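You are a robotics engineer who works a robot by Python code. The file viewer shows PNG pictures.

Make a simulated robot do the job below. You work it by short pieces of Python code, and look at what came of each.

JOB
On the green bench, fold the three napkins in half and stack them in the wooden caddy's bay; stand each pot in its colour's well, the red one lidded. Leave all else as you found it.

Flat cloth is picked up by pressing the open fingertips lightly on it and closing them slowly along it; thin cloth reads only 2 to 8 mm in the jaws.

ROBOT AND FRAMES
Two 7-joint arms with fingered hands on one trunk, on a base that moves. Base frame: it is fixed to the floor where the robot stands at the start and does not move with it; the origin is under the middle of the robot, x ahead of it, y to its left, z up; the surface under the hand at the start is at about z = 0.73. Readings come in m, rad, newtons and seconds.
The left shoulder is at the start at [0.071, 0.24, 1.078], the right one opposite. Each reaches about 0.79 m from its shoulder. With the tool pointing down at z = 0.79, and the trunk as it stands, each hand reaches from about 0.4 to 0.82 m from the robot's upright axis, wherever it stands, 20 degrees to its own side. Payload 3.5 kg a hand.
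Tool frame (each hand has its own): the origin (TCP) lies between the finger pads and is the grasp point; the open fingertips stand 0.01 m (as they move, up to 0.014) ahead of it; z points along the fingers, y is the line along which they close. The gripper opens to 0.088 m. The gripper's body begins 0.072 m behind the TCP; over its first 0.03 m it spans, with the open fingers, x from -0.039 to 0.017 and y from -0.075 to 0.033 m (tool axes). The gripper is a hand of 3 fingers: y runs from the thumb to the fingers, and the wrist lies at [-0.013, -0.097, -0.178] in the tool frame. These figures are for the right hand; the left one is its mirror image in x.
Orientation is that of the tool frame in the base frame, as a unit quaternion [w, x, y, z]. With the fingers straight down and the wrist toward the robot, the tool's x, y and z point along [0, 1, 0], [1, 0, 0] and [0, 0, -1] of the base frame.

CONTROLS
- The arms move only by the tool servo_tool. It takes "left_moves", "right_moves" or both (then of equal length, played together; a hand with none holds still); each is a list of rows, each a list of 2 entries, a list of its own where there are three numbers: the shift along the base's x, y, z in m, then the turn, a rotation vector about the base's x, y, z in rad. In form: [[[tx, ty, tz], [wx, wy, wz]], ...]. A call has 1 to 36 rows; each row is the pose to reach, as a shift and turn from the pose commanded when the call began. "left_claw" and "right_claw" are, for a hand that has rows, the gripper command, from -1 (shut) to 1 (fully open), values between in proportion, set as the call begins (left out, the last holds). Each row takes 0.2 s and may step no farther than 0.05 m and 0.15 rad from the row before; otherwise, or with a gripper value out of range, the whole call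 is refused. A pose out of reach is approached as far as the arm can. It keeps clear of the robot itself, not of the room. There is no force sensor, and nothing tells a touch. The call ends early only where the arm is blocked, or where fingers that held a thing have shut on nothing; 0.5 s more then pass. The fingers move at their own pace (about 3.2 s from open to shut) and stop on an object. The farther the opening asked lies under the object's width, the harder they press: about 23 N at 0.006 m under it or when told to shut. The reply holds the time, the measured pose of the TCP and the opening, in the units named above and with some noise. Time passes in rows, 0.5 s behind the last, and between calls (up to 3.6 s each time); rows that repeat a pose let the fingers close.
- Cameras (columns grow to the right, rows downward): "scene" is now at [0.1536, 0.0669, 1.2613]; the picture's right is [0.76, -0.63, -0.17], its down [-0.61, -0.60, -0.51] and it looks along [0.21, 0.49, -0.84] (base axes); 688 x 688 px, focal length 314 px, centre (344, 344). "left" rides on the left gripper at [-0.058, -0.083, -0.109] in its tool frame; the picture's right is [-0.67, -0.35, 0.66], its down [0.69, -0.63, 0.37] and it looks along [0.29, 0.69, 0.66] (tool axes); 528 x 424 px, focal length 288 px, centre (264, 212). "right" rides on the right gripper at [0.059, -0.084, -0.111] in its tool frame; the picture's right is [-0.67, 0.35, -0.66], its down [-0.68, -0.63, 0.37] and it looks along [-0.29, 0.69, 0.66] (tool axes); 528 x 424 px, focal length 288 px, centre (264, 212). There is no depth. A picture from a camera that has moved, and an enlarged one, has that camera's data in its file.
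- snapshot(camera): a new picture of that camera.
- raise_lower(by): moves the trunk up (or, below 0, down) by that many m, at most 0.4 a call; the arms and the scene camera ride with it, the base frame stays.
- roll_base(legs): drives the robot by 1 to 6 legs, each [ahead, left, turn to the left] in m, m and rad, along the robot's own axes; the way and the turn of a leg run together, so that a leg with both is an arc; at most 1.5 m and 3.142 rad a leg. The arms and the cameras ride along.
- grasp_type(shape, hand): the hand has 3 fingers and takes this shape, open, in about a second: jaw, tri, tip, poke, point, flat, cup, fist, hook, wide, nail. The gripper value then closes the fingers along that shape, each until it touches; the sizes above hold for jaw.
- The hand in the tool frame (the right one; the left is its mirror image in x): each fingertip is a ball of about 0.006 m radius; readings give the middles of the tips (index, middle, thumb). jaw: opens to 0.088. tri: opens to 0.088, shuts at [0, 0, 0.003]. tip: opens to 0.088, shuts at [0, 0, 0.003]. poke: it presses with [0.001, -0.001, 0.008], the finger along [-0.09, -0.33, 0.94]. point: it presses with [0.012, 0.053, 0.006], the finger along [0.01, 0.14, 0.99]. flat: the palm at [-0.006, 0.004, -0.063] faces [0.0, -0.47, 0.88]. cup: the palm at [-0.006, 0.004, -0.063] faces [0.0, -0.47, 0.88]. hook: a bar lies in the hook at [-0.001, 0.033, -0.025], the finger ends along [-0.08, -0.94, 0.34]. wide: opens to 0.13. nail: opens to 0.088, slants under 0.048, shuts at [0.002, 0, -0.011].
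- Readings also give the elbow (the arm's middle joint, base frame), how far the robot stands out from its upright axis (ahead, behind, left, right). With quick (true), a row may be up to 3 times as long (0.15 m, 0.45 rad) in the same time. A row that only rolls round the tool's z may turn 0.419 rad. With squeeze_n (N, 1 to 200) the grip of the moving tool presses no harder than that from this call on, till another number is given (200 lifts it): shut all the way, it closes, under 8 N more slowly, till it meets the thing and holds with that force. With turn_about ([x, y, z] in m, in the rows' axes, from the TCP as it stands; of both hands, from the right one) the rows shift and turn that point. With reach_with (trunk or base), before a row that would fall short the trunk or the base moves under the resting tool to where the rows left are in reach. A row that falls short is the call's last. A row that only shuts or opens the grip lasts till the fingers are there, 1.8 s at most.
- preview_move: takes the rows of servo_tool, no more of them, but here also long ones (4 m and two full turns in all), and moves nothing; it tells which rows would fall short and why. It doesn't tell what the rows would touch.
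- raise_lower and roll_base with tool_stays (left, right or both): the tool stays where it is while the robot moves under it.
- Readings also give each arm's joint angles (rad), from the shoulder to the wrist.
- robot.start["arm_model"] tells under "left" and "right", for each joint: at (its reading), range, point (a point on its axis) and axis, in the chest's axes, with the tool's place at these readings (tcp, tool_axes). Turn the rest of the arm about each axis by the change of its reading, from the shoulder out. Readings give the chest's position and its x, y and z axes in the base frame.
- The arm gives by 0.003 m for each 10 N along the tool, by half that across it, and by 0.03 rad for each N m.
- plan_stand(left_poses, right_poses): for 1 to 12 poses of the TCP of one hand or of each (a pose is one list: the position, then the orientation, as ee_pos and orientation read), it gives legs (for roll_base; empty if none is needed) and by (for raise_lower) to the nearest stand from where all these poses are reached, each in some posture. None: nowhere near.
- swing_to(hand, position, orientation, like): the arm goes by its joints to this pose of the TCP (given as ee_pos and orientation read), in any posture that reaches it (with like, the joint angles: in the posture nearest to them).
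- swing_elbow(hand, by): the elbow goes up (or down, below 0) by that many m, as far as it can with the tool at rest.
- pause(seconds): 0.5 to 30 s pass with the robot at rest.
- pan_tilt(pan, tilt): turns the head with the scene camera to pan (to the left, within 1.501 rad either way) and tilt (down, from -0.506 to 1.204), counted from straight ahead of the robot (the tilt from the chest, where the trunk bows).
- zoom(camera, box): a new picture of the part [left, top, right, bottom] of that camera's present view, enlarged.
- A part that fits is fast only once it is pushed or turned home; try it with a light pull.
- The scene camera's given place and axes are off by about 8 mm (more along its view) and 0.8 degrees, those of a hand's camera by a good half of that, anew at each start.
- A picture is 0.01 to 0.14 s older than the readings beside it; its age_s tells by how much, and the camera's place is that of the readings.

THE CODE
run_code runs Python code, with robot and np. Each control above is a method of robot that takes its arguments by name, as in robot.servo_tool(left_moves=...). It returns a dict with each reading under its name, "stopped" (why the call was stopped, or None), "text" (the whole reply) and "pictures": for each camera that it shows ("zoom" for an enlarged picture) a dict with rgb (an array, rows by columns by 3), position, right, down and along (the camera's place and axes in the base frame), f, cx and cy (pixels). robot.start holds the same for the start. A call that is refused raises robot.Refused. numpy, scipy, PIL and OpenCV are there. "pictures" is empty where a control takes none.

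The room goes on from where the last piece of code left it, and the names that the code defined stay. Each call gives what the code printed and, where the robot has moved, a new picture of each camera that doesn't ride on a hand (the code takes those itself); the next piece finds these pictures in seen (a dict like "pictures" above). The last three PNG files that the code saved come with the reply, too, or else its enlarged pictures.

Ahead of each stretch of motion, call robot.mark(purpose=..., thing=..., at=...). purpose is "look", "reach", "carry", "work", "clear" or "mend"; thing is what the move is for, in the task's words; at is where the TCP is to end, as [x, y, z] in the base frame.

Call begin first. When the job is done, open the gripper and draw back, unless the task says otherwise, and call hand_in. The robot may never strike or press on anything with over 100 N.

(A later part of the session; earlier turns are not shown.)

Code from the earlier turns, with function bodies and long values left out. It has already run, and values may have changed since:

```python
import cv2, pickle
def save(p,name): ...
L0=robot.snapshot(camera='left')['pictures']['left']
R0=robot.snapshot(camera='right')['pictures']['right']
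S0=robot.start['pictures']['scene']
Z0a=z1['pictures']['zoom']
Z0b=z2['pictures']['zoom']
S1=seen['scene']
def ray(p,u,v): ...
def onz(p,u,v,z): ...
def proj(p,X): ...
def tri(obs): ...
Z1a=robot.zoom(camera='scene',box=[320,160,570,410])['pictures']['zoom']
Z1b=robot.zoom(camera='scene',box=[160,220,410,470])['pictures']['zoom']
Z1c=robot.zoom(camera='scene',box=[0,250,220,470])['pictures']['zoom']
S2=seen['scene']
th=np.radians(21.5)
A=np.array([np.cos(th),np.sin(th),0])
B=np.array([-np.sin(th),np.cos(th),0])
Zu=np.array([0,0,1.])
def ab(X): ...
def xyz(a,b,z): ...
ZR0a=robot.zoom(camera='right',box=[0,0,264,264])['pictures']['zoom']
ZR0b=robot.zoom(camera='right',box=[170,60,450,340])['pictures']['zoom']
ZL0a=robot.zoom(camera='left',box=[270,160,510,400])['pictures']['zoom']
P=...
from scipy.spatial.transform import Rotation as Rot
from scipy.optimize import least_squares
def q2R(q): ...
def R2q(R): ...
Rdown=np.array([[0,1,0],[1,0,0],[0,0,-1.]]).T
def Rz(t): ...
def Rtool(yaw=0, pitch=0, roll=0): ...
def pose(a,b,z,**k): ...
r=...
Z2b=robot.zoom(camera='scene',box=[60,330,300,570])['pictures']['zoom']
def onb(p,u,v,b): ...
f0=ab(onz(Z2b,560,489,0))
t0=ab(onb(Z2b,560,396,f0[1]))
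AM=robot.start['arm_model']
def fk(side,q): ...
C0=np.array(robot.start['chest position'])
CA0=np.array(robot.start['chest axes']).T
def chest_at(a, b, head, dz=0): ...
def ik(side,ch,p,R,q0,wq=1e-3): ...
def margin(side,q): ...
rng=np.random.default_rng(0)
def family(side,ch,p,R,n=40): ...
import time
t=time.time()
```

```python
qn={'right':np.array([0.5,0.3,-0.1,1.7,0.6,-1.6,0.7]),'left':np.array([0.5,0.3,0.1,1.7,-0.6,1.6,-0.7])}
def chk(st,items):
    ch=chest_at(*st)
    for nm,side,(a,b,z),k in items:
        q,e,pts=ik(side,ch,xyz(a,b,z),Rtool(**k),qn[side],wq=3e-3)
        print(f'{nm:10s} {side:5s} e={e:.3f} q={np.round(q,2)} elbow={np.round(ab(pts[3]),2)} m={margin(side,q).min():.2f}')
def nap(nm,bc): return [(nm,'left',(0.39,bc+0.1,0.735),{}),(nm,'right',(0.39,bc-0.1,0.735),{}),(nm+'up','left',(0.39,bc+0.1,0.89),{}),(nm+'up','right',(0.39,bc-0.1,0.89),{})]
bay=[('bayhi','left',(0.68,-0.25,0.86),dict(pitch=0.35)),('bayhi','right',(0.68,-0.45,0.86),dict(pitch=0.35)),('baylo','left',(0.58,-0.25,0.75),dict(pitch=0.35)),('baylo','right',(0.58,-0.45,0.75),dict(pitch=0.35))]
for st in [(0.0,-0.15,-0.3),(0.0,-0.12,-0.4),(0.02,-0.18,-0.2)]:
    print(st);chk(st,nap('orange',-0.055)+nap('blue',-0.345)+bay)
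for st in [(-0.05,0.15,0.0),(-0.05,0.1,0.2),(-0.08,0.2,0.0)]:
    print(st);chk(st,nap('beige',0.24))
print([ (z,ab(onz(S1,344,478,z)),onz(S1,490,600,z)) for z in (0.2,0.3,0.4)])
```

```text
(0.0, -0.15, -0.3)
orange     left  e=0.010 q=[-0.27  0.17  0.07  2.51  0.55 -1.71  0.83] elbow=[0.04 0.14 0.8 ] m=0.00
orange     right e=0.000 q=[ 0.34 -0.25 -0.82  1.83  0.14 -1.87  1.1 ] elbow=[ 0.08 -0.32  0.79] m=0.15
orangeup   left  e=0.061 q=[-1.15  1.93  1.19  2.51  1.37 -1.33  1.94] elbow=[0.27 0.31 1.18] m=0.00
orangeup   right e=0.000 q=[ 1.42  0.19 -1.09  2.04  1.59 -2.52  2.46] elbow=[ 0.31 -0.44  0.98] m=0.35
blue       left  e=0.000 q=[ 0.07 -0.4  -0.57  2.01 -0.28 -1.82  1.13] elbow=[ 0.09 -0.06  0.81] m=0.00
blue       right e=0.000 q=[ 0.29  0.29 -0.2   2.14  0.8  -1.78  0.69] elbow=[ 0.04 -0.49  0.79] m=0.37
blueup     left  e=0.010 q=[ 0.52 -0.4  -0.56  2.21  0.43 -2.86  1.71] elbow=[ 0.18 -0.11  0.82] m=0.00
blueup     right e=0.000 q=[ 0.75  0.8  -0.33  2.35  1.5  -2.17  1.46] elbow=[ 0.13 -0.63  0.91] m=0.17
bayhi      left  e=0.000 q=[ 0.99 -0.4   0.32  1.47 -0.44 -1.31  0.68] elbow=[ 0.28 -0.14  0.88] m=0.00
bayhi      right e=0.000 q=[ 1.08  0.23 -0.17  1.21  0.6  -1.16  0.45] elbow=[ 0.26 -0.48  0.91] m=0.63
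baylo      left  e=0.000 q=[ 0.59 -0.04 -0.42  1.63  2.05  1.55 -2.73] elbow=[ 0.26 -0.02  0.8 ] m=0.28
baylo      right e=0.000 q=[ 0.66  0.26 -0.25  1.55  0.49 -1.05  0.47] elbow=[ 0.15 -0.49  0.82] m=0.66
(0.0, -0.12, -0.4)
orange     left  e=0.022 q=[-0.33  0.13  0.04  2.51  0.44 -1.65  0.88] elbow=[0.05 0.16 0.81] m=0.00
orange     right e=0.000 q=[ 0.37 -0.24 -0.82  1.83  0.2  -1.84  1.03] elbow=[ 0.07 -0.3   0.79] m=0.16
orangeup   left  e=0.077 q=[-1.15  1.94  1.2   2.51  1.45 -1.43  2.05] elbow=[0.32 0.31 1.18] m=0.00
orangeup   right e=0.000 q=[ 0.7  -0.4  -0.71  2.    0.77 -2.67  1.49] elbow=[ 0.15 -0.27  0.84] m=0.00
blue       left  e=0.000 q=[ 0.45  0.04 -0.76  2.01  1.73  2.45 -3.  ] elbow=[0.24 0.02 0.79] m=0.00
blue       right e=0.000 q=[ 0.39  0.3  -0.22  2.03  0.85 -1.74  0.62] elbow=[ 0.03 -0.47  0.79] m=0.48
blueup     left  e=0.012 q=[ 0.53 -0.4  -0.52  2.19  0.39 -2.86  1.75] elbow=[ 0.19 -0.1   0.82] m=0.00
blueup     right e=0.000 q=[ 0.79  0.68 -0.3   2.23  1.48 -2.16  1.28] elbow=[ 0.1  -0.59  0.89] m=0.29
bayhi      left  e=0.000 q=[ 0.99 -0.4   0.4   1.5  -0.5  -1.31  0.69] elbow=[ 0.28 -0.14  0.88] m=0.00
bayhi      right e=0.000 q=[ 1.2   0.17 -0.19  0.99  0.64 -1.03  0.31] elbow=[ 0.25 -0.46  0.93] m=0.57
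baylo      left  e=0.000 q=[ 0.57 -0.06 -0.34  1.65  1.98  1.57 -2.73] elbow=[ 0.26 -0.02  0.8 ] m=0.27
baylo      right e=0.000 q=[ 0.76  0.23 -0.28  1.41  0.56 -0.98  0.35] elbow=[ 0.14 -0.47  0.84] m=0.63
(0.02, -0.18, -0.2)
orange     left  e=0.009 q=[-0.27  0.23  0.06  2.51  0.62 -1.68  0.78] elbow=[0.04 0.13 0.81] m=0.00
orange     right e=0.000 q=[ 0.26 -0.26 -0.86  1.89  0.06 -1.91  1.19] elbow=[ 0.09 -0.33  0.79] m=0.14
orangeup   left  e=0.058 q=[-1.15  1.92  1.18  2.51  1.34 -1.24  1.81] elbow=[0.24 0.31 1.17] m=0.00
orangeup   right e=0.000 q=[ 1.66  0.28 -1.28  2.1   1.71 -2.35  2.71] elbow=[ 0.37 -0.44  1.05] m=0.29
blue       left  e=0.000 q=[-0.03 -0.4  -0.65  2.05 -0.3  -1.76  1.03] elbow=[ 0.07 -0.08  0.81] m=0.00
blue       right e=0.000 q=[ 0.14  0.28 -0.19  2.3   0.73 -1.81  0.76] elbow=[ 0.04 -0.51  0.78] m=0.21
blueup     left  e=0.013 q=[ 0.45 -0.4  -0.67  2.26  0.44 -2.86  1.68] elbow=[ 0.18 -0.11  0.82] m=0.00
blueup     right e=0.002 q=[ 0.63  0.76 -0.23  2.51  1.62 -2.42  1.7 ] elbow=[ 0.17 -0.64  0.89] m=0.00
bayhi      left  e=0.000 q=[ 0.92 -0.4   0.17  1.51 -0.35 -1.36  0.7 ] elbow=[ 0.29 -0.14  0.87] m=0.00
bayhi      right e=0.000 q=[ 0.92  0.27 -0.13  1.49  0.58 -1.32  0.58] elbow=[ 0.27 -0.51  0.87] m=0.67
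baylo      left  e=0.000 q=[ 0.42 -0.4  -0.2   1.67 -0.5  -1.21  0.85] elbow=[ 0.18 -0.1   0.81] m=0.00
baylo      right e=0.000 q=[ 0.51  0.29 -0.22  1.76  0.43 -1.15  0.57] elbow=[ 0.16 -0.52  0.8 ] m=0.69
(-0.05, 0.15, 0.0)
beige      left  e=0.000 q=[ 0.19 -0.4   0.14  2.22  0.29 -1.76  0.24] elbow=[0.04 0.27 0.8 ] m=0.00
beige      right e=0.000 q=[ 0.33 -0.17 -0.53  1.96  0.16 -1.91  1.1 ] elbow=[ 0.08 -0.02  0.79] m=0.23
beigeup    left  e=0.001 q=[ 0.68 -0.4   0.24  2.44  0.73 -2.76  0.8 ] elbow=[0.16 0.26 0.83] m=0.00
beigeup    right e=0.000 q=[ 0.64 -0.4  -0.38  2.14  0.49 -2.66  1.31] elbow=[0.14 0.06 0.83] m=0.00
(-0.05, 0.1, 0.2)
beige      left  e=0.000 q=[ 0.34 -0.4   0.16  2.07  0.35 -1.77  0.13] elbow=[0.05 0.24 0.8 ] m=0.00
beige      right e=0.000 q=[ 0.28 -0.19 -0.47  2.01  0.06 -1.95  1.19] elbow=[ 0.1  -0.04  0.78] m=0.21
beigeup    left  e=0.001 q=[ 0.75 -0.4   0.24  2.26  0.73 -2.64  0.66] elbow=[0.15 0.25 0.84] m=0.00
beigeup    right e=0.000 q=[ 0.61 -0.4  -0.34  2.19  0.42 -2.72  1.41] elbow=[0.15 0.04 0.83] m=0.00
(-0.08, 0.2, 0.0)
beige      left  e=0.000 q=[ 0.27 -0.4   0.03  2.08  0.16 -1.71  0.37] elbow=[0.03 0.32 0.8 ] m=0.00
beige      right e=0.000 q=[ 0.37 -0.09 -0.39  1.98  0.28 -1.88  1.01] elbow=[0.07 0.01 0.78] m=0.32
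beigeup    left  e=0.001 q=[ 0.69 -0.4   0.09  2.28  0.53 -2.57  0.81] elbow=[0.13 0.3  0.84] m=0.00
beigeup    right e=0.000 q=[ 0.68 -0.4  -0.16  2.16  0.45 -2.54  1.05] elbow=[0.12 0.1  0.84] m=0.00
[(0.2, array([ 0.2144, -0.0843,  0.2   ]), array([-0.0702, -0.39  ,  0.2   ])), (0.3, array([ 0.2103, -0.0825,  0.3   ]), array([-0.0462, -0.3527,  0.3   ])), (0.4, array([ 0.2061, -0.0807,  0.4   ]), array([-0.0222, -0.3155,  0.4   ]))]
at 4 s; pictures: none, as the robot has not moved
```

```python
qn={'right':np.array([0.5,0.35,-0.3,1.8,0.7,-1.6,0.8]),'left':np.array([0.5,0.35,-0.3,1.8,0.7,-1.6,0.8])}
def nap(nm,bc): return [(nm,'left',(0.39,bc+0.1,0.735),{}),(nm,'right',(0.39,bc-0.1,0.735),{}),(nm+'up','left',(0.39,bc+0.1,0.88),dict(pitch=0.3)),(nm+'up','right',(0.39,bc-0.1,0.88),dict(pitch=0.3))]
for st in [(-0.02,-0.15,-0.25,0.07),(0.0,-0.18,-0.15,0.07),(-0.02,-0.1,-0.35,0.07)]:
    print(st);chk(st,nap('orange',-0.055)+nap('blue',-0.345)+bay)
for st in [(-0.05,0.2,0.0,0.07)]:
    print(st);chk(st,nap('beige',0.24))
```

```text
(-0.02, -0.15, -0.25, 0.07)
orange     left  e=0.000 q=[-0.21  0.37 -0.11  2.28  0.4  -1.44  0.95] elbow=[0.04 0.19 0.88] m=0.24
orange     right e=0.000 q=[ 0.42 -0.11 -0.84  1.66  0.13 -1.64  1.21] elbow=[ 0.08 -0.36  0.86] m=0.29
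orangeup   left  e=0.051 q=[-0.21  0.25 -0.    2.51  0.31 -1.39  0.8 ] elbow=[0.03 0.16 0.87] m=0.00
orangeup   right e=0.000 q=[ 0.44 -0.14 -0.91  2.03  0.03 -1.87  1.22] elbow=[ 0.09 -0.35  0.86] m=0.26
blue       left  e=0.000 q=[ 0.29 -0.1  -0.67  1.78 -0.01 -1.82  1.49] elbow=[0.14 0.   0.85] m=0.30
blue       right e=0.000 q=[ 0.27  0.44 -0.33  1.95  0.66 -1.41  0.7 ] elbow=[ 0.02 -0.53  0.87] m=0.56
blueup     left  e=0.000 q=[ 0.33 -0.17 -0.79  2.09 -0.18 -2.07  1.45] elbow=[ 0.14 -0.02  0.86] m=0.24
blueup     right e=0.000 q=[ 0.24  0.46 -0.18  2.35  0.71 -1.55  0.77] elbow=[ 0.01 -0.53  0.87] m=0.16
bayhi      left  e=0.000 q=[ 1.02  0.12 -0.44  1.18  0.07 -1.4   1.37] elbow=[ 0.34 -0.02  0.95] m=0.52
bayhi      right e=0.000 q=[ 1.06  0.32 -0.34  1.03  0.58 -0.86  0.47] elbow=[ 0.24 -0.49  0.98] m=0.72
baylo      left  e=0.000 q=[ 0.71  0.07 -0.61  1.32 -0.17 -1.38  1.57] elbow=[0.27 0.   0.89] m=0.47
baylo      right e=0.000 q=[ 0.67  0.35 -0.39  1.32  0.38 -0.75  0.55] elbow=[ 0.14 -0.51  0.9 ] m=0.76
(0.0, -0.18, -0.15, 0.07)
orange     left  e=0.000 q=[-0.2   0.41 -0.14  2.27  0.44 -1.41  0.89] elbow=[0.03 0.18 0.88] m=0.24
orange     right e=0.000 q=[ 0.35 -0.11 -0.86  1.72  0.07 -1.71  1.31] elbow=[ 0.1  -0.37  0.85] m=0.29
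orangeup   left  e=0.049 q=[-0.21  0.37  0.    2.51  0.42 -1.34  0.79] elbow=[0.03 0.17 0.88] m=0.00
orangeup   right e=0.000 q=[ 0.38 -0.15 -0.96  2.07 -0.06 -1.94  1.3 ] elbow=[ 0.11 -0.36  0.86] m=0.25
blue       left  e=0.000 q=[ 0.25 -0.08 -0.74  1.83 -0.   -1.8   1.44] elbow=[ 0.13 -0.    0.85] m=0.32
blue       right e=0.000 q=[ 0.11  0.45 -0.3   2.1   0.57 -1.44  0.79] elbow=[ 0.02 -0.55  0.87] m=0.42
blueup     left  e=0.000 q=[ 0.29 -0.14 -0.88  2.15 -0.17 -2.05  1.41] elbow=[ 0.14 -0.03  0.85] m=0.26
blueup     right e=0.000 q=[ 0.09  0.43 -0.16  2.5   0.62 -1.59  0.83] elbow=[ 0.02 -0.55  0.87] m=0.01
bayhi      left  e=0.000 q=[ 1.    0.07 -0.47  1.23  0.07 -1.4   1.33] elbow=[ 0.34 -0.03  0.94] m=0.47
bayhi      right e=0.000 q=[ 0.87  0.39 -0.28  1.34  0.52 -1.04  0.63] elbow=[ 0.25 -0.53  0.94] m=0.79
baylo      left  e=0.000 q=[ 0.67  0.04 -0.66  1.37 -0.18 -1.35  1.51] elbow=[ 0.26 -0.    0.88] m=0.44
baylo      right e=0.000 q=[ 0.5   0.39 -0.33  1.54  0.29 -0.85  0.67] elbow=[ 0.15 -0.53  0.88] m=0.79
(-0.02, -0.1, -0.35, 0.07)
orange     left  e=0.000 q=[-0.25  0.3  -0.17  2.31  0.28 -1.5   1.07] elbow=[0.06 0.22 0.88] m=0.20
orange     right e=0.000 q=[ 0.44 -0.06 -0.82  1.69  0.21 -1.6   1.09] elbow=[ 0.06 -0.33  0.86] m=0.34
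orangeup   left  e=0.058 q=[-0.3  -0.39 -0.01  2.51 -0.01 -1.15  0.27] elbow=[-0.01  0.03  0.89] m=0.00
orangeup   right e=0.000 q=[ 0.45 -0.08 -0.87  2.08  0.12 -1.81  1.12] elbow=[ 0.07 -0.33  0.86] m=0.32
blue       left  e=0.000 q=[ 0.34 -0.16 -0.63  1.69 -0.04 -1.86  1.58] elbow=[0.16 0.02 0.86] m=0.24
blue       right e=0.000 q=[ 0.37  0.47 -0.32  1.82  0.76 -1.35  0.56] elbow=[ 0.01 -0.49  0.88] m=0.69
blueup     left  e=0.000 q=[ 0.38 -0.23 -0.76  1.99 -0.22 -2.11  1.53] elbow=[ 0.16 -0.01  0.86] m=0.18
blueup     right e=0.000 q=[ 0.34  0.51 -0.16  2.22  0.83 -1.45  0.65] elbow=[-0.   -0.51  0.89] m=0.29
bayhi      left  e=0.000 q=[ 1.04  0.13 -0.42  1.14  0.05 -1.46  1.46] elbow=[ 0.36 -0.01  0.96] m=0.53
bayhi      right e=0.000 q=[ 1.22  0.26 -0.35  0.72  0.73 -0.7   0.18] elbow=[ 0.24 -0.45  1.01] m=0.66
baylo      left  e=0.000 q=[ 0.75  0.05 -0.59  1.26 -0.18 -1.44  1.66] elbow=[0.29 0.01 0.89] m=0.46
baylo      right e=0.000 q=[ 0.8   0.35 -0.44  1.13  0.55 -0.63  0.35] elbow=[ 0.14 -0.47  0.92] m=0.75
(-0.05, 0.2, 0.0, 0.07)
beige      left  e=0.000 q=[ 0.21  0.25 -0.43  2.01  0.35 -1.6   1.03] elbow=[0.05 0.5  0.85] m=0.50
beige      right e=0.000 q=[ 0.29  0.1  -0.57  1.91  0.22 -1.67  1.16] elbow=[ 0.08 -0.05  0.85] m=0.50
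beigeup    left  e=0.000 q=[ 0.23  0.2  -0.42  2.41  0.29 -1.8   1.03] elbow=[0.06 0.49 0.85] m=0.10
beigeup    right e=0.000 q=[ 0.31  0.05 -0.62  2.29  0.11 -1.88  1.15] elbow=[ 0.08 -0.03  0.85] m=0.23
at 4 s; pictures: none, as the robot has not moved
```

```python
last=[r]
def state(): return last[0]
def keep(r):
    last[0]=r; return r
def show(r,sides=('left','right')):
    if r.get('stopped'): print('STOPPED',r['stopped'])
    for s in sides:
        p=np.array(r[s+'_ee_pos']);R=q2R(r[s+'_orientation'])
        e=Rot.from_matrix(Rz(-th)@R@Rdown.T).as_euler('ZYX')
        print(s,'ab',ab(p),'yaw,pitch,roll',np.round([e[0],-e[1],e[2]],3),'gap',r[s+'_finger_gap'],'elbow',np.round(ab(np.array(r[s+'_elbow'])),3),'q',r[s+'_joint angles'])
    x,y,h=r['robot x, y, heading']
    print('t',r['time_s'],'base',ab(np.array([x,y,0]))[:2],round(h-th,3),'chest',ab(np.array(r['chest position'])),r['chest axes'][0],'out',r['stands out'])
def leg_to(cur,a,b,head):
    x,y,h=cur;T=xyz(a,b,0)-[x,y,0];d=(Rz(-h)@T)[:2];t=th+head-h
    V=np.eye(2) if abs(t)<1e-4 else np.array([[np.sin(t)/t,-(1-np.cos(t))/t],[(1-np.cos(t))/t,np.sin(t)/t]])
    u=np.linalg.solve(V,d);return [float(u[0]),float(u[1]),float(t)]
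leg=leg_to([-0.0013,-0.0005,-0.004],-0.06,0.2,0.0);print(leg)
robot.mark(purpose='reach',thing='beige napkin',at=[float(v) for v in xyz(0.39,0.34,0.735)])
r=keep(robot.roll_base(legs=[leg]));show(r)
r=keep(robot.raise_lower(by=0.07));show(r)
r=keep(robot.pan_tilt(pan=0.0,tilt=0.95));print(r['text'])
```

```text
[-0.09582552058347621, 0.18647273535931314, 0.3792457891787809]
left ab [0.33   0.6328 0.986 ] yaw,pitch,roll [ 0.005 -0.001 -0.003] gap 0.0876 elbow [-0.009  0.743  1.045] q [-0.227, 1.384, 0.866, 2.229, 1.932, -1.705, 0.99]
right ab [0.4053 0.2247 0.9589] yaw,pitch,roll [ 0.005 -0.002 -0.004] gap 0.0878 elbow [ 0.307 -0.061  1.238] q [2.217, 0.695, -1.658, 2.028, -2.334, 1.573, -1.721]
t 5.6 base [-0.0615  0.2031] 0.004 chest [-0.0222  0.2062  1.0841] [0.9059, 0.3613, -0.2209] out [0.53, 0.25, 0.61, 0.33]
left ab [0.3316 0.6312 1.055 ] yaw,pitch,roll [ 0.005 -0.006 -0.002] gap 0.0876 elbow [-0.027  0.745  1.17 ] q [-0.363, 1.553, 0.742, 2.143, 1.848, -1.442, 0.918]
right ab [0.4066 0.223  1.0271] yaw,pitch,roll [ 0.005 -0.007 -0.004] gap 0.0878 elbow [ 0.27  -0.047  1.334] q [2.204, 0.637, -1.803, 1.925, -2.211, 1.358, -1.677]
t 7.1 base [-0.0615  0.203 ] 0.004 chest [-0.0494  0.2044  1.1592] [0.9209, 0.3675, -0.1296] out [0.53, 0.25, 0.61, 0.32]
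time_s: 9.0
left_ee_pos: [0.0767, 0.7084, 1.0561]
left_orientation: [-0.001, 0.562, 0.827, -0.003]
left_finger_gap: 0.0876
left_shape: jaw
left_fingertips: [[-0.0058, 0.0487, 0.0022], [0.0092, 0.0505, 0.0037], [0.0001, -0.0504, 0.0001]]
left_joint angles: [-0.363, 1.552, 0.749, 2.147, 1.85, -1.447, 0.92]
left_elbow: [-0.299, 0.683, 1.17]
right_ee_pos: [0.2959, 0.3562, 1.0284]
right_orientation: [0.0, 0.561, 0.828, -0.003]
right_finger_gap: 0.0878
right_shape: jaw
right_fingertips: [[0.0054, 0.0494, 0.0021], [-0.0088, 0.0501, 0.0032], [-0.0009, -0.0508, 0.0013]]
right_joint angles: [2.206, 0.639, -1.801, 1.93, -2.211, 1.36, -1.676]
right_elbow: [0.268, 0.055, 1.334]
trunk travel left (down, up): [-0.235, 0.219]
robot x, y, heading: [-0.1315, 0.1663, 0.379]
stands out: [0.53, 0.25, 0.61, 0.32]
chest position: [-0.1208, 0.1721, 1.1592]
chest axes: [[0.9209, 0.3675, -0.1296], [-0.3709, 0.9287, -0.0017], [0.1197, 0.0496, 0.9916]]
head pan, tilt: [-0.002, 0.948]
at 9 s; pictures: scene
```

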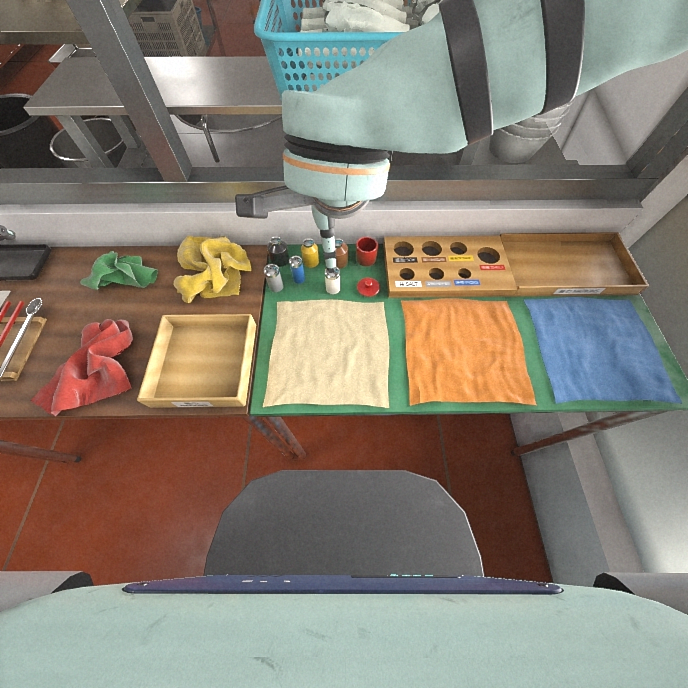

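```python
S3=seen['scene']
def zoom(cam,box): return robot.zoom(camera=cam,box=[int(v) for v in box])['pictures']['zoom']
Z3a=zoom('scene',[255,280,400,425])
Z3b=zoom('scene',[255,205,385,335])
Z3c=zoom('scene',[378,205,518,345])
```

```text
at 9 s; pictures: 027_zoom.png, 028_zoom.png, 029_zoom.png
```

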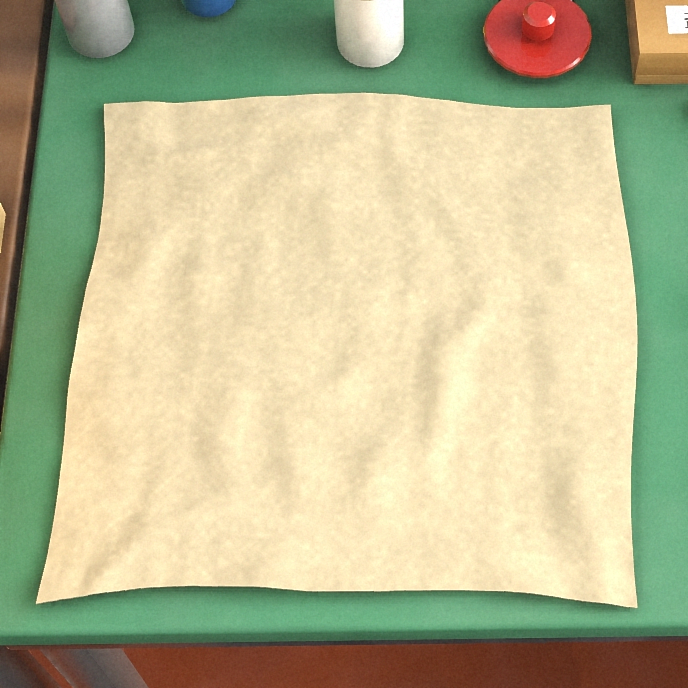

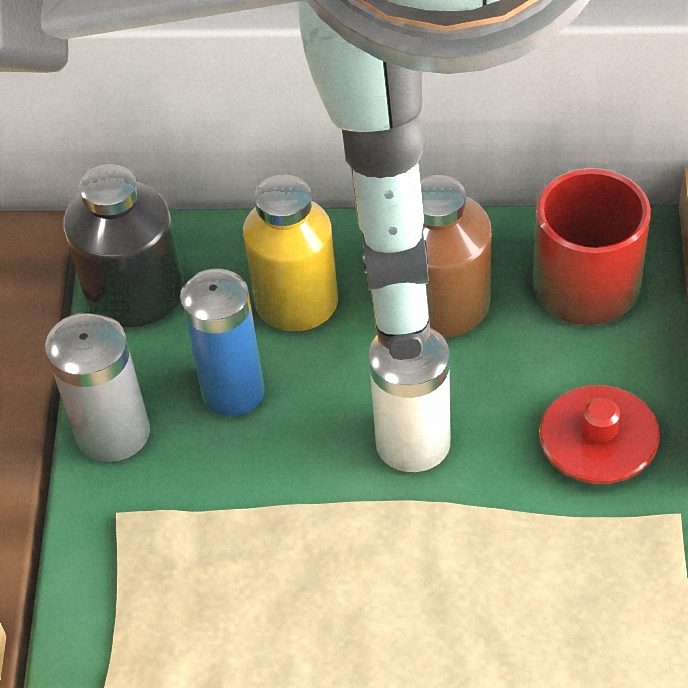

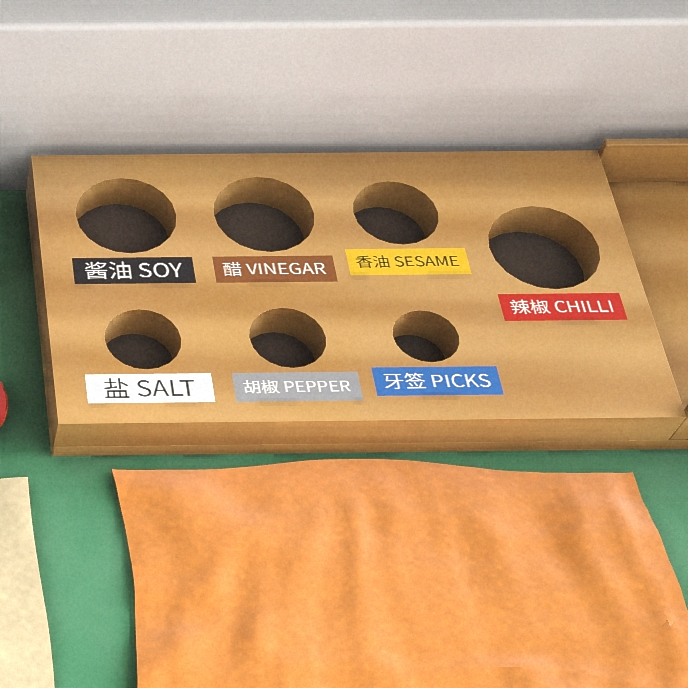

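```python
Z3d=zoom('scene',[490,180,660,350])
Z3e=zoom('scene',[395,280,545,430])
Z3f=zoom('scene',[518,270,688,440])
R1=robot.snapshot(camera='right')['pictures']['right'];stR1=state()
```

```text
at 9 s; pictures: 030_zoom.png, 031_zoom.png, 032_zoom.png
```

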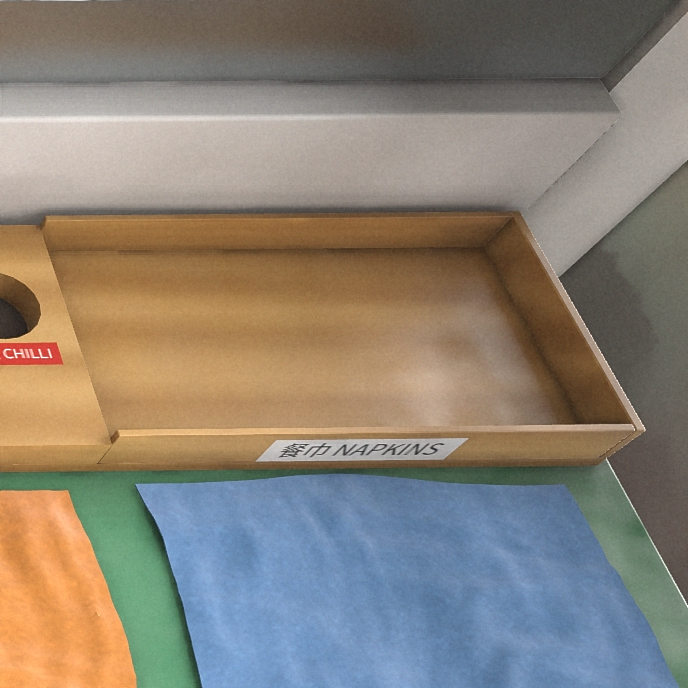

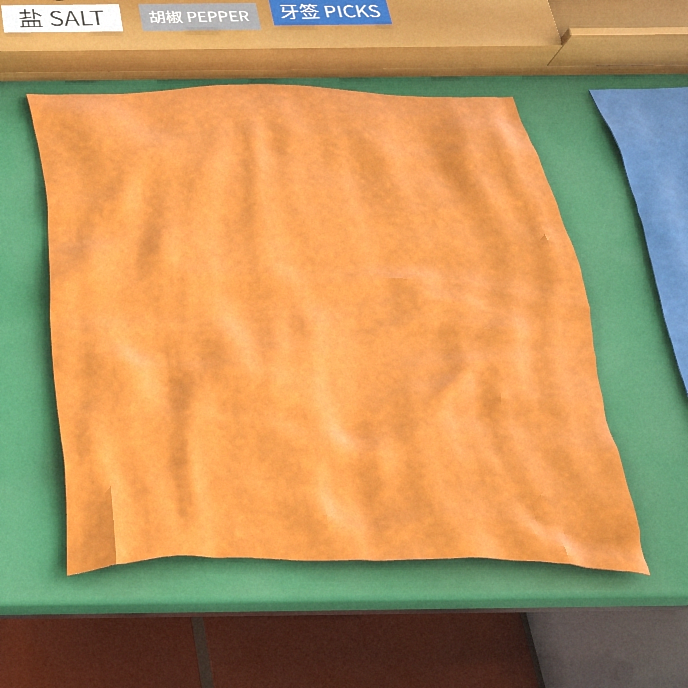

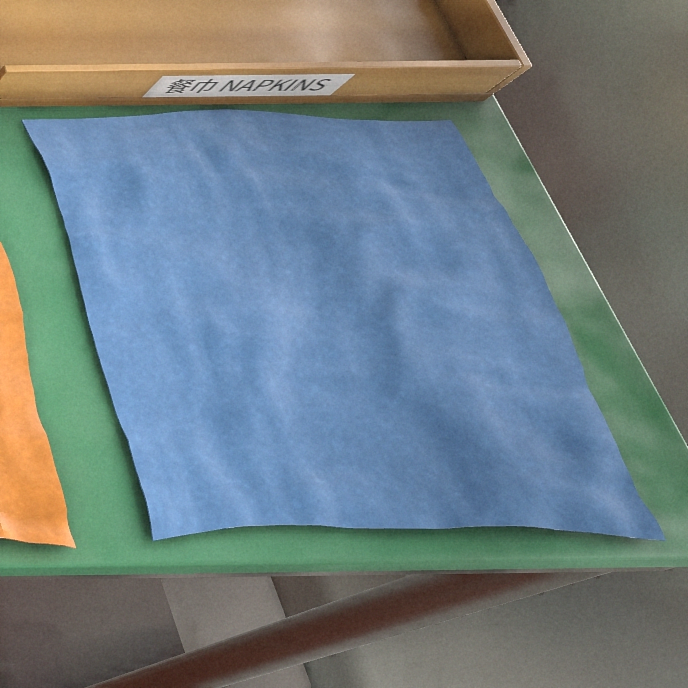

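```python
def tag(p,cam,stand): p['cam']=cam;p['stand']=stand;return p
for p in (S0,S1,S2,Z0a,Z0b,Z1a,Z1b,Z1c): tag(p,'scene',0)
for p in (L0,ZL0a): tag(p,'left',0)
for p in (R0,ZR0a,ZR0b): tag(p,'right',0)
for p in (S3,Z3a,Z3b,Z3c,Z3d,Z3e,Z3f): tag(p,'scene',1)
tag(R1,'right',1)
CAL={c:np.zeros(6) for c in('scene','left','right')}
STD={0:np.zeros(3),1:np.zeros(3)};STP={0:np.zeros(3),1:np.array([-0.1315,0.1663,0])}
def cor(p,CAL_=None,STD_=None):
    CAL_=CAL_ or CAL;STD_=STD_ or STD
    M=np.array([p['right'],p['down'],p['along']],float).T
    U,_,Vt=np.linalg.svd(M);M=U@Vt
    c=CAL_[p['cam']];o=np.array(p['position'])+M@c[3:];M=M@Rot.from_rotvec(c[:3]).as_matrix()
    s=STD_.get(p['stand'],np.zeros(3));sp=STP.get(p['stand'],np.zeros(3));Rs=Rz(s[2])
    o=sp+Rs@(o-sp)+[s[0],s[1],0];M=Rs@M
    q=dict(p);q.update(position=o,right=M[:,0],down=M[:,1],along=M[:,2]);return q
def projN(p,X):
    d=np.asarray(X)-p['position'];a=d@p['along']
    return np.stack([p['cx']+p['f']*(d@p['right'])/a,p['cy']+p['f']*(d@p['down'])/a],-1)
def rect(p,ac,bc,z,ha,hb,res=0.0003):
    aa=ac+ha-np.arange(int(round(2*ha/res))+1)*res;bb=bc+hb-np.arange(int(round(2*hb/res))+1)*res
    X=aa[:,None,None]*A+bb[None,:,None]*B+z*Zu
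    uv=projN(p,X).astype(np.float32)-0.5
    return cv2.remap(p['rgb'],uv[...,0],uv[...,1],cv2.INTER_LINEAR)
def match(ref,X,p,ha=0.008,hb=0.028,s=0.015,res=0.0003):
    a,b,z=ab(X);pc=cor(p)
    T=rect(cor(ref),a,b,z,ha,hb,res);I=rect(pc,a,b,z,ha+s,hb+s,res)
    g=lambda im:cv2.GaussianBlur(im.astype(np.float32),(0,0),1.5)
    m=cv2.matchTemplate(g(I),g(T),cv2.TM_CCOEFF_NORMED);i,j=np.unravel_index(m.argmax(),m.shape)
    if not(0<i<m.shape[0]-1 and 0<j<m.shape[1]-1): return None,0
    di=0.5*(m[i-1,j]-m[i+1,j])/(m[i-1,j]-2*m[i,j]+m[i+1,j]);dj=0.5*(m[i,j-1]-m[i,j+1])/(m[i,j-1]-2*m[i,j]+m[i,j+1])
    Y=xyz(a+s-(i+di)*res,b+s-(j+dj)*res,z)
    return proj(pc,Y),m[i,j]
LAB=dict(soy=(133.5,270.5),vin=(275,268.5),ses=(408,261.5),chi=(562,307),salt=(150,388),pep=(298,386),pick=(437.5,380.5))
OBS={}
ztop=0.752
def add_labels(p,thr=0.85,s=0.015):
    out=[]
    for k,(u,v) in LAB.items():
        X=onz(cor(Z3c),u,v,ztop);uv0=proj(cor(p),X);H,W=p['rgb'].shape[:2]
        if not(10<uv0[0]<W-10 and 10<uv0[1]<H-10): continue
        uv,sc=match(Z3c,X,p,s=s)
        out.append((k,round(float(sc),2)))
        if sc>thr: OBS.setdefault('lab_'+k,[]).append((p,uv[0],uv[1]))
    return out
for k,(u,v) in LAB.items(): OBS['lab_'+k]=[(Z3c,u,v)]
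for n,p in dict(Z0b=Z0b,Z1b=Z1b,L0=L0,ZR0a=ZR0a,R1=R1).items(): print(n,add_labels(p))
save(R1,'R1.png')
```

```text
Z0b [('soy', 0.96), ('vin', 0.96), ('ses', 0.94), ('chi', 0.97), ('salt', 0.97), ('pep', 0.95), ('pick', 0.96)]
Z1b [('soy', 0.97), ('vin', 0.96), ('ses', 0.94), ('chi', 0.96), ('salt', 0.96), ('pep', 0.96), ('pick', 0.96)]
L0 [('soy', 0.84), ('vin', 0.84), ('ses', 0.78), ('salt', 0.85), ('pep', 0.87)]
ZR0a [('vin', 0.96), ('ses', 0.95), ('chi', 0.94), ('pep', 0.31), ('pick', 0.95)]
R1 [('soy', 0.72), ('vin', 0.28), ('ses', 0.06), ('chi', 0.68), ('salt', 0.0), ('pep', 0.19), ('pick', 0.25)]
at 9 s; pictures: R1.png
```

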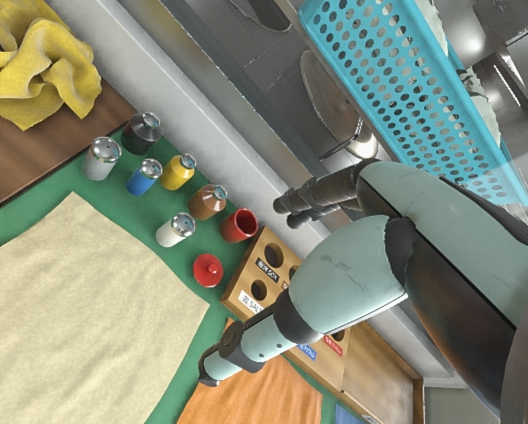

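```python
ZR1a=tag(zoom('right',[65,100,215,220]),'right',1)
ZR1b=tag(zoom('right',[170,170,340,306]),'right',1)
ZR1c=tag(zoom('right',[170,280,340,416]),'right',1)
r=state()
for t in r['right_fingertips']:
    X=np.array(r['right_ee_pos'])+q2R(r['right_orientation'])@np.array(t)
    print(proj(ZR1b,X),proj(ZR1c,X),proj(Z3b,X))
```

```text
[333.3148  98.1102] [ 333.3148 -243.4898] [388.1209  46.0463]
[375.1187 145.0105] [ 375.1187 -196.5895] [440.1403  47.5718]
[123.4827 603.2625] [123.4827 261.6625] [404.5204 322.505 ]
at 9 s; pictures: 034_zoom.png, 035_zoom.png, 036_zoom.png
```

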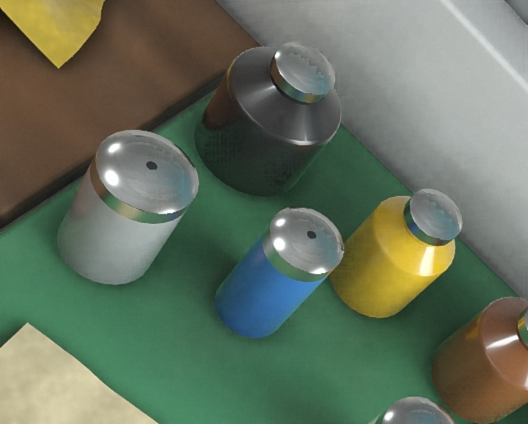

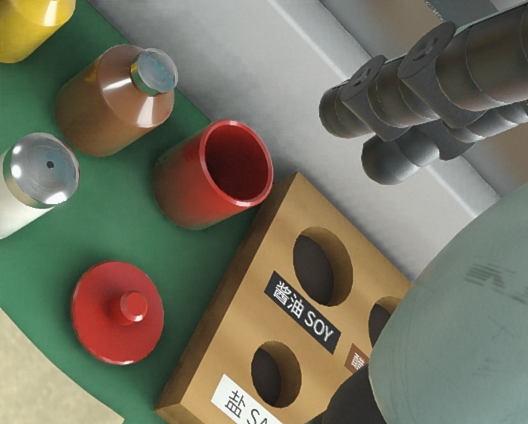

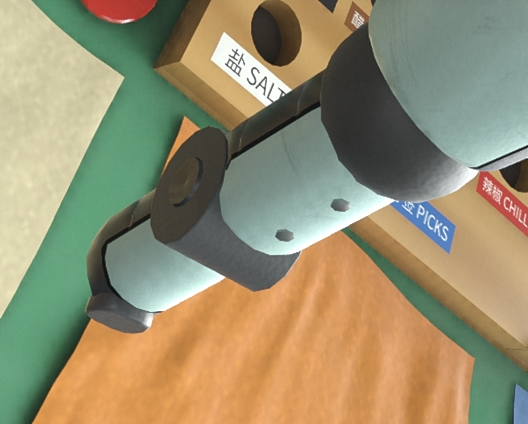

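```python
print(add_labels(ZR1b))
for k,(u,v) in LAB.items():
    X=onz(cor(Z3c),u,v,ztop)
    if k in('soy','vin','salt','pep'):
        uv,sc=match(Z3c,X,L0); OBS['lab_'+k].append((L0,uv[0],uv[1]))
OBS.update(
white=[(Z0a,315,293),(Z1c,282,256),(ZL0a,266,212),(ZR1b,50,164)],
blue=[(Z0a,194,207),(Z1c,104,256),(ZL0a,160,300),(Z3b,213,287),(ZR1a,311,235)],
grey=[(Z0a,86,220),(ZL0a,146,402),(Z3b,83,337),(ZR1a,151,165)],
beigeFR=[(Z0a,511,507),(Z1c,580,295),(ZL0a,460,99),(Z3a,611,105),(Z3b,682,514),(Z3c,28,477),(ZR1c,123,77)],
beigeFL=[(Z0a,81,364),(Z1c,118,449),(Z3a,104,104),(Z3b,116,513),(ZR1a,27,323)],
beigeNL=[(S0,254,383),(S1,33,557),(Z3a,36,603)],
beigeNR=[(S0,367,442),(S1,211,487),(Z3a,637,608)],
orangeFL=[(Z0a,598,527),(Z1c,647,265),(ZL0a,484,41),(Z1b,129,316),(Z0b,71,396),(Z3c,112,469),(Z3e,26,94),(ZR1c,184,116)],
orangeFR=[(Z0b,461,524),(Z1b,475,204),(ZR0b,37,300),(Z3c,633,473),(Z3e,513,97),(ZR1c,474,357)],
orangeNR=[(S0,565,540),(Z1b,618,528),(Z3e,650,575),(Z3f,76,548)],
orangeNL=[(S0,391,451),(S1,236,471),(Z3e,67,576)],
blueFL=[(Z0b,541,545),(Z1b,524,182),(ZR0b,83,313),(Z1a,85,347),(Z3d,135,484),(Z3e,589,90),(Z3f,22,120)],
blueFR=[(Z1a,383,249),(Z3d,567,485),(Z3f,453,121)],
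blueNR=[(Z1a,575,526),(Z3f,666,540),(Z2b,259,225)],
blueNL=[(Z1a,235,662),(Z3f,153,541),(S0,601,553)],
cadFL=[(Z0b,116,195),(Z1b,26,106),(Z3c,31,156),(ZR1b,298,172),(Z1c,529,31)],
cadNLbot=[(Z1b,86,319),(Z3c,53,456),(Z1c,599,268),(Z0a,550,494),(Z0b,41,373),(ZL0a,443,74),(ZR1c,154,68)],
bayNR=[(Z1a,416,194),(Z3d,646,431),(Z3f,531,67)],
bayFR=[(Z1a,305,51),(Z3d,519,212)],
bayNL=[(Z0b,529,490),(ZR0a,303,391),(Z1b,489,149),(Z3d,116,431),(Z3e,568,29)],
)
tag(Z2b,'scene',0)
TIPS=[]
r=stR1
Rr=q2R(r['right_orientation']);pr=np.array(r['right_ee_pos']);tp=np.array(r['right_fingertips'])
TIPS+= [(ZR1b,345,112,pr+Rr@tp[0]),(ZR1b,387,158,pr+Rr@tp[1])]
def BA(verbose=True,planes=(('lab_soy','lab_vin','lab_ses','lab_chi','lab_salt','lab_pep','lab_pick','cadFL'),)):
    cams=list(CAL);sts=[s for s in STD if s!=0];keys=[k for k in OBS if len(OBS[k])>1]
    X0=np.array([tri([(cor(p),u,v) for p,u,v in OBS[k]])[0] for k in keys])
    pics={id(p):p for k in keys for p,_,_ in OBS[k]};pics.update({id(t[0]):t[0] for t in TIPS})
    def unpack(x):
        C={c:x[6*i:6*i+6] for i,c in enumerate(cams)};S={0:np.zeros(3)};S.update({s:x[18+3*i:21+3*i] for i,s in enumerate(sts)})
        return C,S,x[18+3*len(sts):].reshape(-1,3)
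    def f(x):
        C,S,X=unpack(x);cp={i:cor(p,C,S) for i,p in pics.items()};out=[]
        for k,Xk in zip(keys,X):
            for p,u,v in OBS[k]:
                sig=np.hypot(0.7 if k.startswith('lab') else 1.2,p['f']*0.001)
                out.append((projN(cp[id(p)],Xk)-[u,v])/sig)
        for p,u,v,Xt in TIPS:
            q=cor(p,C,{0:np.zeros(3)});out.append((projN(q,Xt)-[u,v])/(p['f']*0.005))
        for c in cams:
            k=1 if c=='scene' else 0.6
            out.append(C[c]/(k*np.array([.01,.01,.01,.005,.005,.008])))
        for s in sts: out.append(S[s]/[.002,.002,.003])
        for pl in planes:
            zs=np.array([X[keys.index(k)][2] for k in pl if k in keys]);out.append((zs-zs.mean())/0.0003)
        return np.concatenate(out)
    x0=np.r_[np.concatenate([CAL[c] for c in cams]),np.concatenate([STD[s] for s in sts]),X0.ravel()]
    s=least_squares(f,x0,loss='soft_l1',x_scale=0.005,max_nfev=25)
    C,S,X=unpack(s.x);CAL.update(C);STD.update(S);PT.update(zip(keys,X))
    if verbose:
        print('cost',s.cost,'n',len(s.fun));print(CAL,STD)
        for k,Xk in zip(keys,X): print(k,ab(Xk),np.round([np.linalg.norm(projN(cor(p),Xk)-[u,v]) for p,u,v in OBS[k]],1))
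PT={}
t=time.time();BA();print(time.time()-t)
```

```text
[('soy', 0.97), ('vin', 0.31)]
cost 17.352272132009162 n 277
{'scene': array([-0.0115, -0.0011, -0.0022,  0.0009, -0.0074,  0.    ]), 'left': array([-0.0032, -0.0028, -0.0029, -0.001 ,  0.0014, -0.0111]), 'right': array([-0.0027, -0.0047, -0.0041, -0.0015, -0.0029, -0.0008])} {0: array([0., 0., 0.]), 1: array([-0.001 ,  0.0015, -0.    ])}
lab_soy [0.6198 0.0582 0.7538] [0.  0.1 0.4 0.6 0.2]
lab_vin [ 0.6217 -0.0125  0.7538] [0.1 0.1 0.3 0.2 0.1]
lab_ses [ 0.6268 -0.0798  0.7538] [0.1 0.1 0.4 0.2]
lab_chi [ 0.5979 -0.1508  0.7537] [0.2 0.1 0.3 0.3]
lab_salt [0.5465 0.0567 0.7537] [0.3 0.2 0.3 0.1 0.1]
lab_pep [ 0.5481 -0.0143  0.7538] [0.1 0.1 0.3 0.1 0.1]
lab_pick [ 0.5519 -0.0815  0.7537] [0.2 0.1 0.3 0.1]
white [0.5511 0.2345 0.7937] [0.4 0.6 0.4 0.3]
blue [0.5801 0.3185 0.7976] [0.4 2.2 0.9 0.3 1.2]
grey [0.5563 0.3727 0.7932] [0.6 0.6 0.8 0.3]
beigeFR [0.5107 0.114  0.7304] [1.3 0.5 0.3 0.6 1.1 0.7 1. ]
beigeFL [0.5095 0.3654 0.7303] [0.2 0.9 0.4 0.3 0.2]
beigeNL [0.257  0.3676 0.73  ] [0.3 0.  0.2]
beigeNR [0.2556 0.1166 0.7324] [0.7 0.7 0.1]
orangeFL [0.5156 0.0734 0.7303] [0.6 1.  0.8 0.5 0.6 0.9 0.6 0.1]
orangeFR [ 0.5171 -0.1778  0.7287] [0.7 0.9 1.3 1.1 0.9 0.3]
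orangeNR [ 0.2625 -0.1755  0.734 ] [0.3 0.1 0.2 0.1]
orangeNL [0.2618 0.0756 0.7307] [0.4 1.1 0.6]
blueFL [ 0.5214 -0.219   0.7285] [0.8 0.8 1.1 0.7 0.8 0.7 0.5]
blueFR [ 0.5204 -0.4688  0.7317] [0.3 0.4 0.4]
blueNR [ 0.2681 -0.4655  0.7352] [1.  0.2 1. ]
blueNL [ 0.2681 -0.2177  0.729 ] [0.3 0.6 1.3]
cadFL [0.6981 0.1047 0.7537] [0.5 2.6 0.9 0.4 1.4]
cadNLbot [0.5259 0.1009 0.7284] [1.  1.7 0.2 0.5 1.7 0.5 0.3]
bayNR [ 0.5375 -0.4967  0.7612] [1.2 1.1 1. ]
bayFR [ 0.7099 -0.4933  0.7615] [0.3 0.3]
bayNL [ 0.5363 -0.1964  0.7592] [0.6 0.9 1.1 0.7 1.2]
2.821899890899658
at 9 s; pictures: none, as the robot has not moved
```

```python
def chest(r=None):
    r=r or state();return np.array(r['chest position']),np.array(r['chest axes']).T
r=state();ch=chest()
qR,e,pts=ik('right',ch,xyz(0.385,0.14,0.85),Rtool(),[0.4,0.3,-0.5,1.9,0.5,-1.7,1.0],wq=3e-3);print(qR,e,ab(pts[3]))
q0=np.array(r['right_joint angles'])
for s in np.linspace(0,1,11):
    p,R,pts=fk('right',q0+(qR-q0)*s)
    W=lambda v:np.round(ab(ch[0]+ch[1]@v),2)
    print(round(s,1),'tcp',W(p),'wrist',W(pts[5]),'elbow',W(pts[3]),'cam',W(p+R@[0.059,-0.084,-0.111]))
def to_rows(cur_p,cur_R,way):
    return [[[float(v) for v in (p-cur_p)],[float(v) for v in Rot.from_matrix(R@cur_R.T).as_rotvec()]] for p,R in way]
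pl=np.array(r['left_ee_pos']);Rl=q2R(r['left_orientation'])
print(robot.preview_move(left_moves=to_rows(pl,Rl,[(xyz(0.385,0.36,0.85),Rtool()),(xyz(0.385,0.34,0.735),Rtool()),(xyz(0.40,0.34,0.88),Rtool(pitch=0.3))]))['text'])
```

```text
[ 0.3829 -0.0265 -0.4318  2.0314  0.4615 -2.0898  1.1754] 3.6334180315340284e-05 [ 0.0896 -0.0078  0.8695]
0.0 tcp [0.4  0.22 1.03] wrist [0.31 0.21 1.21] elbow [ 0.27 -0.05  1.33] cam [0.32 0.28 1.14]
0.1 tcp [0.31 0.31 0.99] wrist [0.29 0.23 1.18] elbow [ 0.29 -0.04  1.28] cam [0.28 0.32 1.14]
0.2 tcp [0.23 0.38 1.02] wrist [0.27 0.24 1.15] elbow [ 0.31 -0.04  1.23] cam [0.27 0.34 1.16]
0.3 tcp [0.19 0.43 1.09] wrist [0.26 0.25 1.14] elbow [ 0.31 -0.03  1.17] cam [0.28 0.34 1.17]
0.4 tcp [0.21 0.44 1.17] wrist [0.25 0.25 1.13] elbow [ 0.31 -0.03  1.11] cam [0.3  0.33 1.16]
0.5 tcp [0.28 0.42 1.22] wrist [0.25 0.25 1.12] elbow [ 0.29 -0.03  1.06] cam [0.32 0.31 1.13]
0.6 tcp [0.37 0.37 1.21] wrist [0.25 0.24 1.12] elbow [ 0.26 -0.03  1.  ] cam [0.33 0.29 1.09]
0.7 tcp [0.44 0.31 1.15] wrist [0.26 0.22 1.11] elbow [ 0.23 -0.03  0.96] cam [0.32 0.27 1.05]
0.8 tcp [0.47 0.25 1.05] wrist [0.27 0.2  1.09] elbow [ 0.19 -0.02  0.92] cam [0.32 0.26 1.02]
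0.9 tcp [0.44 0.19 0.94] wrist [0.28 0.16 1.06] elbow [ 0.14 -0.02  0.89] cam [0.31 0.23 0.99]
1.0 tcp [0.38 0.14 0.85] wrist [0.29 0.13 1.03] elbow [ 0.09 -0.01  0.87] cam [0.3  0.2  0.96]
every row is in reach
left fingertips at the last pose, as now bent (base frame): [[0.292, 0.475, 0.895], [0.288, 0.488, 0.894], [0.203, 0.444, 0.866]]
at 9 s; pictures: scene
```

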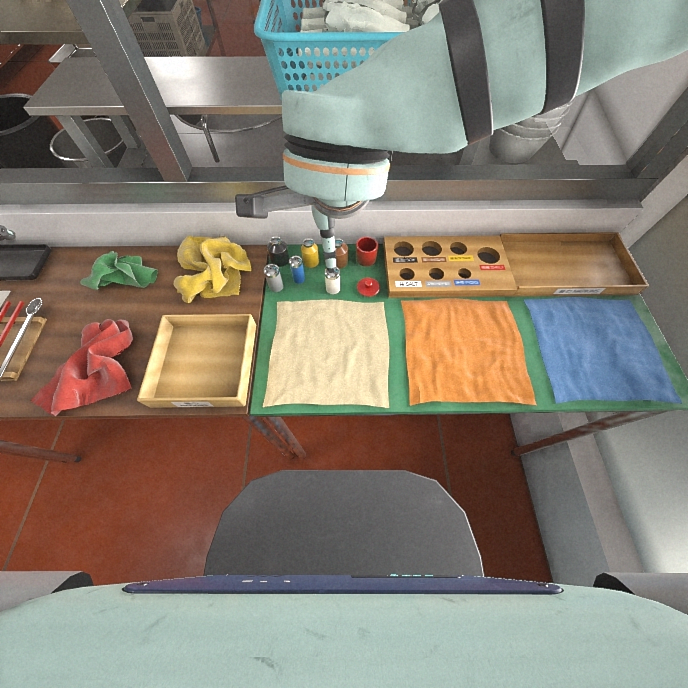

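```python
def F(v): return [float(x) for x in v]
robot.mark(purpose='reach',thing='beige napkin',at=F(xyz(0.385,0.141,0.735)))
try:
    r=keep(robot.swing_to(hand='right',position=F(xyz(0.385,0.135,0.84)),orientation=R2q(Rtool()),like=[0.35,0.15,-0.45,2.05,0.45,-1.9,1.15]));show(r)
except robot.Refused as e: print('refused',e)
```

```text
left ab [0.331  0.6311 1.0563] yaw,pitch,roll [ 0.002 -0.006 -0.002] gap 0.0876 elbow [-0.027  0.745  1.169] q [-0.363, 1.552, 0.752, 2.145, 1.855, -1.449, 0.918]
right ab [0.3857 0.136  0.8389] yaw,pitch,roll [-0.003 -0.002  0.003] gap 0.0878 elbow [ 0.134 -0.084  0.888] q [0.51, 0.262, -0.616, 2.042, 0.709, -2.115, 1.524]
t 12.8 base [-0.0614  0.2029] 0.004 chest [-0.0494  0.2041  1.1582] [0.9208, 0.3675, -0.1303] out [0.51, 0.25, 0.61, 0.35]
at 13 s; pictures: scene
```

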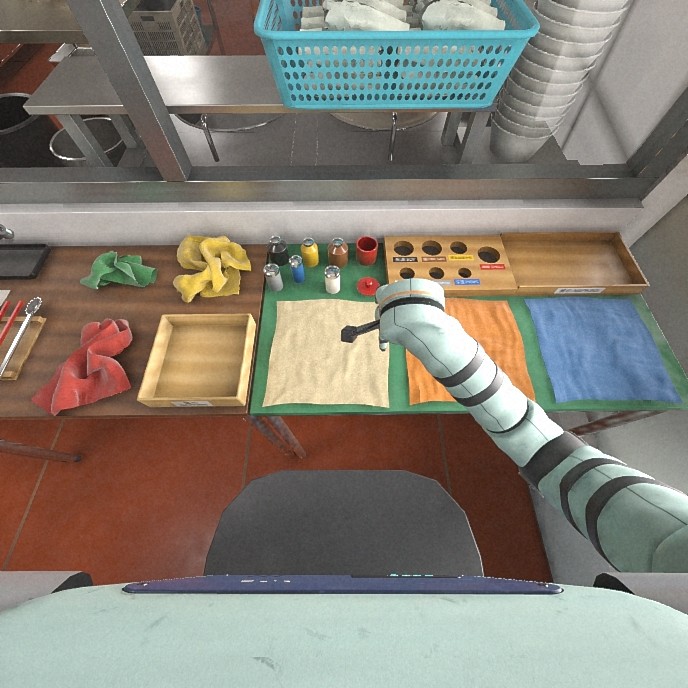

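```python
from scipy.interpolate import CubicSpline, PchipInterpolator
CMD={}
def sync(sides=('left','right')):
    r=state()
    for s in sides: CMD[s]=(np.array(r[s+'_ee_pos']),q2R(r[s+'_orientation']))
sync();CMD['right']=(xyz(0.385,0.135,0.84),Rtool())
def claw(g): return float(np.clip(2*g/0.0877-1,-1,1))
def W(a,b,z,yaw=0,pitch=0,roll=0): return (xyz(a,b,z),Rtool(yaw,pitch,roll))
def path(side,way,n,ease=True,knots=None):
    p0,R0=CMD[side];Pn=np.array([np.r_[np.zeros(6)]]+[np.r_[p-p0,Rot.from_matrix(R@R0.T).as_rotvec()] for p,R in way])
    if knots is None:
        d=np.maximum(np.linalg.norm(np.diff(Pn[:,:3],axis=0),axis=1),np.linalg.norm(np.diff(Pn[:,3:],axis=0),axis=1)/3)+1e-6
        knots=np.r_[0,np.cumsum(d)]/d.sum()
    u=np.arange(1,n+1)/n
    if ease: u=0.45*u+0.55*(3*u**2-2*u**3)
    Y=PchipInterpolator(knots,Pn,axis=0)(u)
    return [[F(y[:3]),F(y[3:])] for y in Y]
def okrows(rows,step=0.048,rot=0.145):
    Y=np.array([[0]*6]+[r[0]+r[1] for r in rows]);d=np.diff(Y,axis=0)
    return np.linalg.norm(d[:,:3],axis=1).max()<=step and np.linalg.norm(d[:,3:],axis=1).max()<=rot
def plan(left=None,right=None,n=None,step=0.04,ease=True,knots=None,hold=0):
    ways={s:w for s,w in(('left',left),('right',right)) if w}
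    m=n or 1
    while True:
        rows={s:path(s,w,m,ease,knots) for s,w in ways.items()}
        if all(okrows(r,step) for r in rows.values()): break
        m+=1
    return {s:r+[r[-1]]*hold for s,r in rows.items()}
def run(rows,lc=None,rc=None,quiet=False,**kw):
    args={s+'_moves':r for s,r in rows.items()}
    if lc is not None: args['left_claw']=lc
    if rc is not None: args['right_claw']=rc
    r=keep(robot.servo_tool(**args,**kw))
    for s,rw in rows.items():
        p0,R0=CMD[s];CMD[s]=(p0+np.array(rw[-1][0]),Rot.from_rotvec(rw[-1][1]).as_matrix()@R0)
        err=np.array(r[s+'_ee_pos'])-CMD[s][0]
        if not quiet: print(s,'rows',len(rw),'err mm',np.round(ab(err)*1000,1),'tips',r[s+'_fingertips'])
        if r['stopped'] or np.linalg.norm(err)>0.012: print('!! resync',s);sync((s,))
    if not quiet: show(r,tuple(rows))
    elif r['stopped']: print('STOPPED',r['stopped'])
    extra=[k for k in r if k not in robot.start]
    for k in extra: print(k,':',r[k])
    return r
def move(left=None,right=None,lc=None,rc=None,n=None,step=0.04,ease=True,knots=None,hold=0,**kw):
    return run(plan(left,right,n,step,ease,knots,hold),lc,rc,**kw)
def prev(rows):
    print(robot.preview_move(**{s+'_moves':r for s,r in rows.items()})['text'])
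stand=[1]
def snap(cam): 
    p=robot.snapshot(camera=cam)['pictures'][cam];p['st']=state();return tag(p,cam,stand[0])
def zoom(cam,box):
    p=robot.zoom(camera=cam,box=[int(v) for v in box])['pictures']['zoom'];p['st']=state();return tag(p,cam,stand[0])
robot.mark(purpose='reach',thing='beige napkin',at=F(xyz(0.385,0.341,0.741)))
r=move(left=[W(0.38,0.39,0.84),W(0.385,0.341,0.755)],right=[W(0.385,0.141,0.755)],lc=claw(0.06),rc=claw(0.06))
L2=snap('left');R2=snap('right');save(L2,'L2.png');save(R2,'R2.png')
```

```text
left rows 14 err mm [-1.4 -0.9  2. ] tips [[-0.0053, 0.0355, 0.0031], [0.0095, 0.036, 0.0034], [-0.0004, -0.0364, 0.003]]
right rows 14 err mm [ 0.2 -0.5  0.3] tips [[0.0052, 0.0361, 0.0025], [-0.0091, 0.0365, 0.0037], [0.0, -0.0373, 0.0029]]
left ab [0.3836 0.3401 0.757 ] yaw,pitch,roll [ 0.002  0.004 -0.002] gap 0.0603 elbow [0.133 0.597 0.935] q [0.536, 0.665, -0.88, 1.97, 0.628, -1.613, 1.607]
right ab [0.3852 0.1405 0.7553] yaw,pitch,roll [-0.003 -0.002  0.003] gap 0.0609 elbow [ 0.121 -0.103  0.888] q [0.473, 0.333, -0.775, 1.854, 0.492, -1.747, 1.499]
t 17.2 base [-0.0614  0.2029] 0.004 chest [-0.0494  0.2029  1.1595] [0.9209, 0.3677, -0.1292] out [0.51, 0.25, 0.46, 0.37]
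left joints allow a turn about the tool's z of : [5.236, -1.222]
right joints allow a turn about the tool's z of : [0.698, -5.236]
at 17 s; pictures: scene, L2.png, R2.png
```

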